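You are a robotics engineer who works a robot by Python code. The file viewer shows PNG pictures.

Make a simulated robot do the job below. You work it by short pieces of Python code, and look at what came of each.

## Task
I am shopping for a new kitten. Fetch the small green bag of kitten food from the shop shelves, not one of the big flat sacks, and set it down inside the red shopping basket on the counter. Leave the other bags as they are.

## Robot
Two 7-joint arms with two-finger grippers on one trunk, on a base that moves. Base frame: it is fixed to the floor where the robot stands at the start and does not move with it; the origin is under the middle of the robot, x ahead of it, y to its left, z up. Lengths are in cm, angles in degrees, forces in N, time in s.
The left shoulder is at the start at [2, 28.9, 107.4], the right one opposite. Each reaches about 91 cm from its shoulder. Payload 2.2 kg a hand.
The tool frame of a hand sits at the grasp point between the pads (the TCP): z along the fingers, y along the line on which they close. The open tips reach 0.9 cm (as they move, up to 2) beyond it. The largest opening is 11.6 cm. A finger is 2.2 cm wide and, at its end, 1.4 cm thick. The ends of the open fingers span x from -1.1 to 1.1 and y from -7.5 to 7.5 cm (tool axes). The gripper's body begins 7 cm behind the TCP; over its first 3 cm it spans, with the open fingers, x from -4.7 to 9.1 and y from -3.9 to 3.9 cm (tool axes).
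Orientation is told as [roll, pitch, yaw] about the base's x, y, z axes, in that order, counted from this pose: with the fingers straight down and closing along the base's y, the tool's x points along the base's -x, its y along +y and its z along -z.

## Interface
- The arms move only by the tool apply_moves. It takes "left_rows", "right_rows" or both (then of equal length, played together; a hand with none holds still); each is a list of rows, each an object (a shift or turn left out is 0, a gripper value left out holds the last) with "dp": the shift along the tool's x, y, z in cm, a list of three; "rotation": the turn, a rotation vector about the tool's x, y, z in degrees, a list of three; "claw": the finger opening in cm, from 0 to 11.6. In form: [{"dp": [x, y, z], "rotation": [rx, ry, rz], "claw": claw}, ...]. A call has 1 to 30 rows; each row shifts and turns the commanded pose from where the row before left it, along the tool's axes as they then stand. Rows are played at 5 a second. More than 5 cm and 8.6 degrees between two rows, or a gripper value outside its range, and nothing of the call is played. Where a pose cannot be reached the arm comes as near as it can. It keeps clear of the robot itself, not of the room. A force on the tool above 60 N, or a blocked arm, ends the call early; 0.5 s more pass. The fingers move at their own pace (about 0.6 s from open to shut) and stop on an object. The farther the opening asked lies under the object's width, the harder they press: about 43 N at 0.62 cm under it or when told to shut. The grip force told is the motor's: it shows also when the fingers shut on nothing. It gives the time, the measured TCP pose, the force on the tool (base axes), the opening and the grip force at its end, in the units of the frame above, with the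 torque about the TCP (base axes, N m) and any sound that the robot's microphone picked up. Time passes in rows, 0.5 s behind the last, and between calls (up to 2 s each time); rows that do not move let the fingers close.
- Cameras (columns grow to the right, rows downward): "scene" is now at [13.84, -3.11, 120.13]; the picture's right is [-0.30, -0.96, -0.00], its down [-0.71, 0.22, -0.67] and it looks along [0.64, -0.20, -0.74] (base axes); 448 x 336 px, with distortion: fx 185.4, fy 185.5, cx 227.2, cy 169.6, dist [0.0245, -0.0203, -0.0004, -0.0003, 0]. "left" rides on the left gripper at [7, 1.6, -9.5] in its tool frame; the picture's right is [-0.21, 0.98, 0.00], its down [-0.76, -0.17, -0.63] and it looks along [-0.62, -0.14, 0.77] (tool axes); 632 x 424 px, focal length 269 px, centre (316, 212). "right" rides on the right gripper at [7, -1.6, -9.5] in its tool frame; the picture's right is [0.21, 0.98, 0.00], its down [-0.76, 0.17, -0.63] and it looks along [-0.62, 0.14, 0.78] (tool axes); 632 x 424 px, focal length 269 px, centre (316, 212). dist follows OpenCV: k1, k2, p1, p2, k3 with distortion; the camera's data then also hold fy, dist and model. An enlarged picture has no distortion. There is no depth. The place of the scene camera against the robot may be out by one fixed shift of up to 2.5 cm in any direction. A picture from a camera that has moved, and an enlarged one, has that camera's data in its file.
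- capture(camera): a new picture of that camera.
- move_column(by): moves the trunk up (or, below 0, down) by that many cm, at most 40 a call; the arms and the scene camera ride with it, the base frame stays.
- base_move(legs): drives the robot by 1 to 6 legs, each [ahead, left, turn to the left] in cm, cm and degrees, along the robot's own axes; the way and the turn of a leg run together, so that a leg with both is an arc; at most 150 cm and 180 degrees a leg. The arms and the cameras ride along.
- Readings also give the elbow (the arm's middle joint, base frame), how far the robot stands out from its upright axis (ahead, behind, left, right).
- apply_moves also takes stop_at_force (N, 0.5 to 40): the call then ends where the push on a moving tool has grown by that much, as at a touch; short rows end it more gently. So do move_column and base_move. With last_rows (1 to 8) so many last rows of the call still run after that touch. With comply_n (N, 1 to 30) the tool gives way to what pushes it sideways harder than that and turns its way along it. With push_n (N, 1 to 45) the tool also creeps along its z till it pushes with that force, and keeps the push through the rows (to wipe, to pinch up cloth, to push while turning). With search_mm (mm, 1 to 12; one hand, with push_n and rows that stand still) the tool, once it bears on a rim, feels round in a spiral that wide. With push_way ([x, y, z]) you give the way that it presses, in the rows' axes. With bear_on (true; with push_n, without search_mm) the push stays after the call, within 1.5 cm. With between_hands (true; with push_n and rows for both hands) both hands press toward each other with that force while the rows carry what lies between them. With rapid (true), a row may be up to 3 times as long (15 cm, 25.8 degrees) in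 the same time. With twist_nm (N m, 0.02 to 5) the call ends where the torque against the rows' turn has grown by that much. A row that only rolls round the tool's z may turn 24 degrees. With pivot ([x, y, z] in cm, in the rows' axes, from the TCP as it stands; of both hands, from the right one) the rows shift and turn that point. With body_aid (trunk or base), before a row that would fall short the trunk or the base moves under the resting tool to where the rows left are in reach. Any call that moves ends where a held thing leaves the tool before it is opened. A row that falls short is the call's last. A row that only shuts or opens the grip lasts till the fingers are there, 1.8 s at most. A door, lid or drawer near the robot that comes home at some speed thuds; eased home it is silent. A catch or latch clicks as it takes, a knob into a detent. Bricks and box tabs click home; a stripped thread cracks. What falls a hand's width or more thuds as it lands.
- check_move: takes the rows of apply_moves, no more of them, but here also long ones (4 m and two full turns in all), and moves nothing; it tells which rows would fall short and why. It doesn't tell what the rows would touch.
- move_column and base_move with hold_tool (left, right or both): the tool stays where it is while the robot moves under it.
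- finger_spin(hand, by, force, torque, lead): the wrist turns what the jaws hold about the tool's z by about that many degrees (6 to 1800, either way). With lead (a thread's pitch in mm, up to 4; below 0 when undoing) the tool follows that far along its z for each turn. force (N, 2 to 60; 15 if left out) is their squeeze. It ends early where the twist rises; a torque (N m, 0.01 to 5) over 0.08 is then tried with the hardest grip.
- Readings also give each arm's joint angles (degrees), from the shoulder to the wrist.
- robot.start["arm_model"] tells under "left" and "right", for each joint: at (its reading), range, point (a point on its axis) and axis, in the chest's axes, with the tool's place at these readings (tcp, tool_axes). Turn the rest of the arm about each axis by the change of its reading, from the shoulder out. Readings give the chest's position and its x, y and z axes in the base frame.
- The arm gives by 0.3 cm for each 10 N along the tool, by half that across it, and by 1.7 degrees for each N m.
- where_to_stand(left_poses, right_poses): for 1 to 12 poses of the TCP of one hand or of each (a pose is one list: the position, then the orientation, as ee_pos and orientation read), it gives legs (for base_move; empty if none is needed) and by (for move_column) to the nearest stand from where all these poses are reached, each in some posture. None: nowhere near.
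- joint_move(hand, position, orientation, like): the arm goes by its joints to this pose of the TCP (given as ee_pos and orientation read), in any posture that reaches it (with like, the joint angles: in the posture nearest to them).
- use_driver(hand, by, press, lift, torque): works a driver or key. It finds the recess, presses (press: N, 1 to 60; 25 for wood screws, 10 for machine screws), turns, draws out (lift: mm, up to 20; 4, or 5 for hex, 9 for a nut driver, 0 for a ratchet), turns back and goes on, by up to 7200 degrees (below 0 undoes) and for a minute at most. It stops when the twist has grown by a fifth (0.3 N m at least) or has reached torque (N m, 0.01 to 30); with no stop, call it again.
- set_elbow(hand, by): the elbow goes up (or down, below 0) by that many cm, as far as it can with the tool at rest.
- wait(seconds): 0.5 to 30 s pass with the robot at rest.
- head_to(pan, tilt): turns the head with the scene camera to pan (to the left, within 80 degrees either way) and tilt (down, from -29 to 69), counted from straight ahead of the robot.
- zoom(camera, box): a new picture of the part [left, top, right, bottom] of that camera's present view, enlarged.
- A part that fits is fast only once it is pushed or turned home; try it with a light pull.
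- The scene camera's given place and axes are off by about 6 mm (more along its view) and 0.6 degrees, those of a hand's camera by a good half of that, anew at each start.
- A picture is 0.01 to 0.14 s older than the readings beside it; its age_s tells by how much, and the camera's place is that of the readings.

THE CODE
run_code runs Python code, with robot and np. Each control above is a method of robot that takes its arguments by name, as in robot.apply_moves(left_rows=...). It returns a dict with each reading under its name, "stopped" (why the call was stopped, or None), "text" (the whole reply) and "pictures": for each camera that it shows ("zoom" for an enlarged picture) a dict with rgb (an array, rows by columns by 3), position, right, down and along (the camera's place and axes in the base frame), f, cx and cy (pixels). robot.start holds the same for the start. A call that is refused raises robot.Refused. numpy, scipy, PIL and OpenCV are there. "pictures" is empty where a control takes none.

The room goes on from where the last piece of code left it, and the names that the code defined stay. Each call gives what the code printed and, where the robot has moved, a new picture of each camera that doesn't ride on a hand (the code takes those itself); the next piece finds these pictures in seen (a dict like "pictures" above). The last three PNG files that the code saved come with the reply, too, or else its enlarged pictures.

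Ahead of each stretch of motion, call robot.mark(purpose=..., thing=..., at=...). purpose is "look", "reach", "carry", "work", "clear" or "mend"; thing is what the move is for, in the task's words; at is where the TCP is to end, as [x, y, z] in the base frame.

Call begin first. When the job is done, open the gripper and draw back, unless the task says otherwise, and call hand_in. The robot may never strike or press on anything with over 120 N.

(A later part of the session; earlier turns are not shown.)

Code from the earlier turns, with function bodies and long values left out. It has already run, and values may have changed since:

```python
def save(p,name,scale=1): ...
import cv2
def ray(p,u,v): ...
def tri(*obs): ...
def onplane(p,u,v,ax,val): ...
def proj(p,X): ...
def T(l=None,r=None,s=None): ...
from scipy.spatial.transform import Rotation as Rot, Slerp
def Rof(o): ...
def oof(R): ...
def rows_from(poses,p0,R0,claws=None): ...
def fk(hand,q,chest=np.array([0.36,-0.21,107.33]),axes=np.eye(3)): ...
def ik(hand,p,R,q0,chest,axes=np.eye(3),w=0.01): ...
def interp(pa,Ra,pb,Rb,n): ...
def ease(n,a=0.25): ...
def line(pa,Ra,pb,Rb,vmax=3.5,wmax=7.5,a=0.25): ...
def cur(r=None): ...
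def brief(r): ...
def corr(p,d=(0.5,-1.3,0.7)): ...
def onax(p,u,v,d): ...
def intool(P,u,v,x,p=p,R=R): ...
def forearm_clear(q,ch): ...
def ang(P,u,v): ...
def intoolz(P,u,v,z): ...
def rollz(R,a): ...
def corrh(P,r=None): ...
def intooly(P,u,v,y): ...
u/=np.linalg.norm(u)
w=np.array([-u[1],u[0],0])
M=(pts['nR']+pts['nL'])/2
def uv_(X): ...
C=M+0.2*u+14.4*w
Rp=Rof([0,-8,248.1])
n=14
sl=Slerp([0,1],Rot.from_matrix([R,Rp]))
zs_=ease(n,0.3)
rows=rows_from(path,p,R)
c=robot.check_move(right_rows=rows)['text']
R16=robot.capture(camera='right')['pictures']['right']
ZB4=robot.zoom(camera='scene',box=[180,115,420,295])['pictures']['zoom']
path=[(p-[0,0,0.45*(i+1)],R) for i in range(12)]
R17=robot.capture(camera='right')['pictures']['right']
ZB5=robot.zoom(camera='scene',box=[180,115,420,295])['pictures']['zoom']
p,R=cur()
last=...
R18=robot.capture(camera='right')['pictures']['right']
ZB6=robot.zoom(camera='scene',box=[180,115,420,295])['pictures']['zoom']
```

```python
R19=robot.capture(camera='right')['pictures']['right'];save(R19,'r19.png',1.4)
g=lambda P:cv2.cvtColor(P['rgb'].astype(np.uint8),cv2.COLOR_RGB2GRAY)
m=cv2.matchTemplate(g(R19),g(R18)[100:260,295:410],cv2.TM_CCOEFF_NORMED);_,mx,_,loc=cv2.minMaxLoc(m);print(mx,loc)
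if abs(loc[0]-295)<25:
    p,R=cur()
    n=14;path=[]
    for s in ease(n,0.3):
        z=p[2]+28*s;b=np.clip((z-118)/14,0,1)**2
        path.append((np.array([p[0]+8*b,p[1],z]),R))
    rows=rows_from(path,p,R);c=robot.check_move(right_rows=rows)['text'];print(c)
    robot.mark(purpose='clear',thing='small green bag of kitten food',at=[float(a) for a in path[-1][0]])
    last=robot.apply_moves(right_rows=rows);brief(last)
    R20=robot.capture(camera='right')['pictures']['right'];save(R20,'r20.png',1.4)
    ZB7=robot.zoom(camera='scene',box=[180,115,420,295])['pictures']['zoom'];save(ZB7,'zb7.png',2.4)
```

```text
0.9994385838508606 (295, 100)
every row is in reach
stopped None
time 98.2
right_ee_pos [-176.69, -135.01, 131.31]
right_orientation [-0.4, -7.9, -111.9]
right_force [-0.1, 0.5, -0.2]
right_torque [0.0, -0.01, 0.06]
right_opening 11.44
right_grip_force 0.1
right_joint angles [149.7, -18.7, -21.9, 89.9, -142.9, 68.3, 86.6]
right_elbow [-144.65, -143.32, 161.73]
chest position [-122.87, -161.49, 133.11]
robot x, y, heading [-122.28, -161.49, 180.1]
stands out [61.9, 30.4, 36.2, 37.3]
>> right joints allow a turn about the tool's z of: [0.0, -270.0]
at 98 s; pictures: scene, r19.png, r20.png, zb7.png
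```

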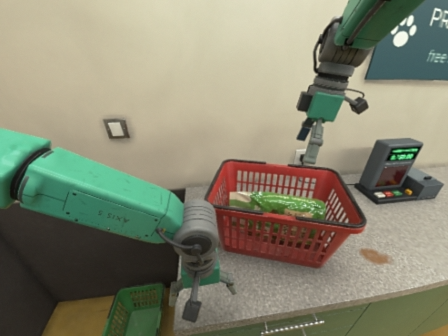

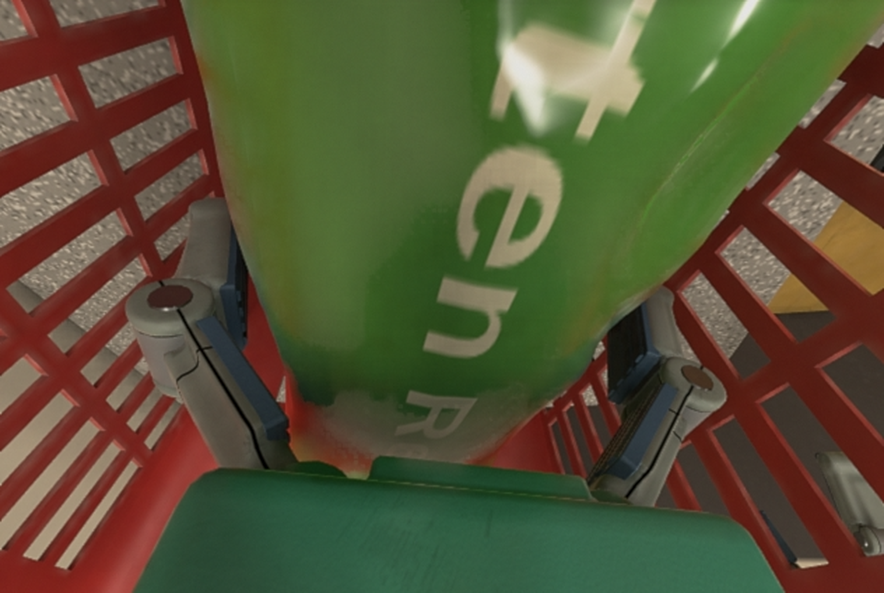

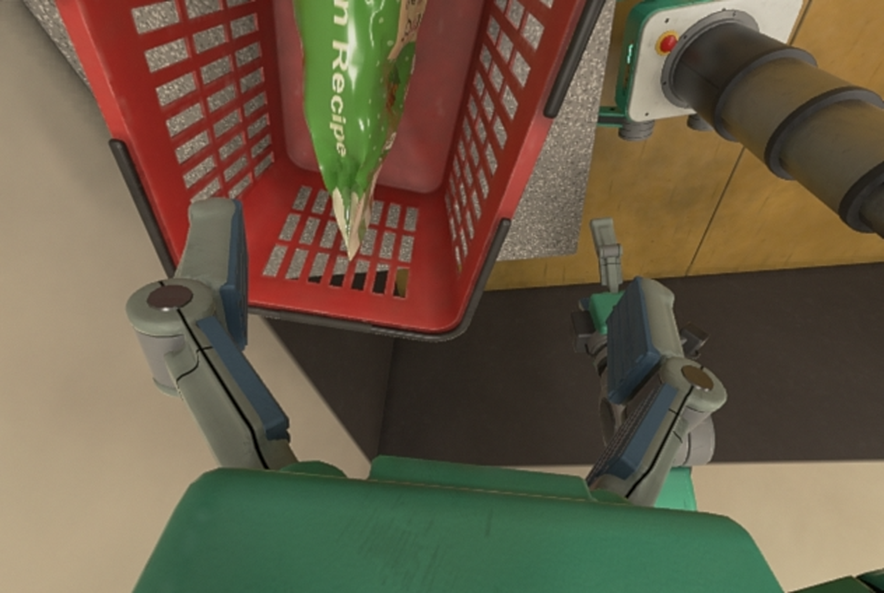

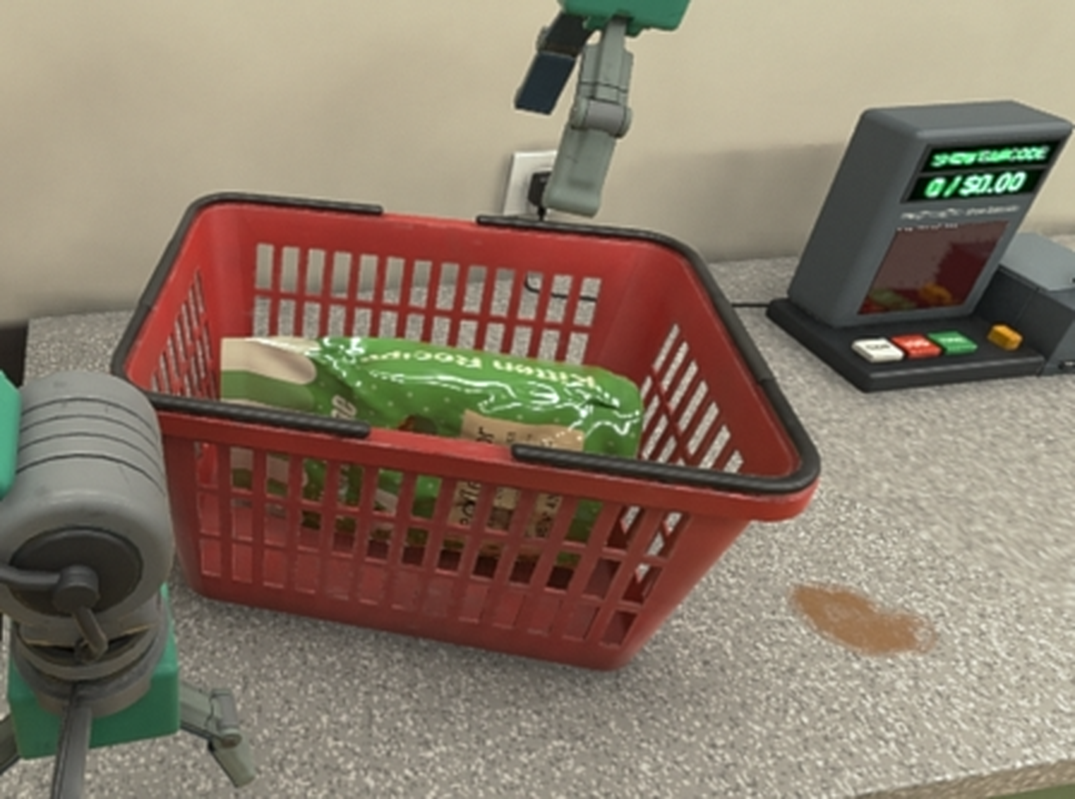

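Request:
hand_in()

```text
Handed in.
```

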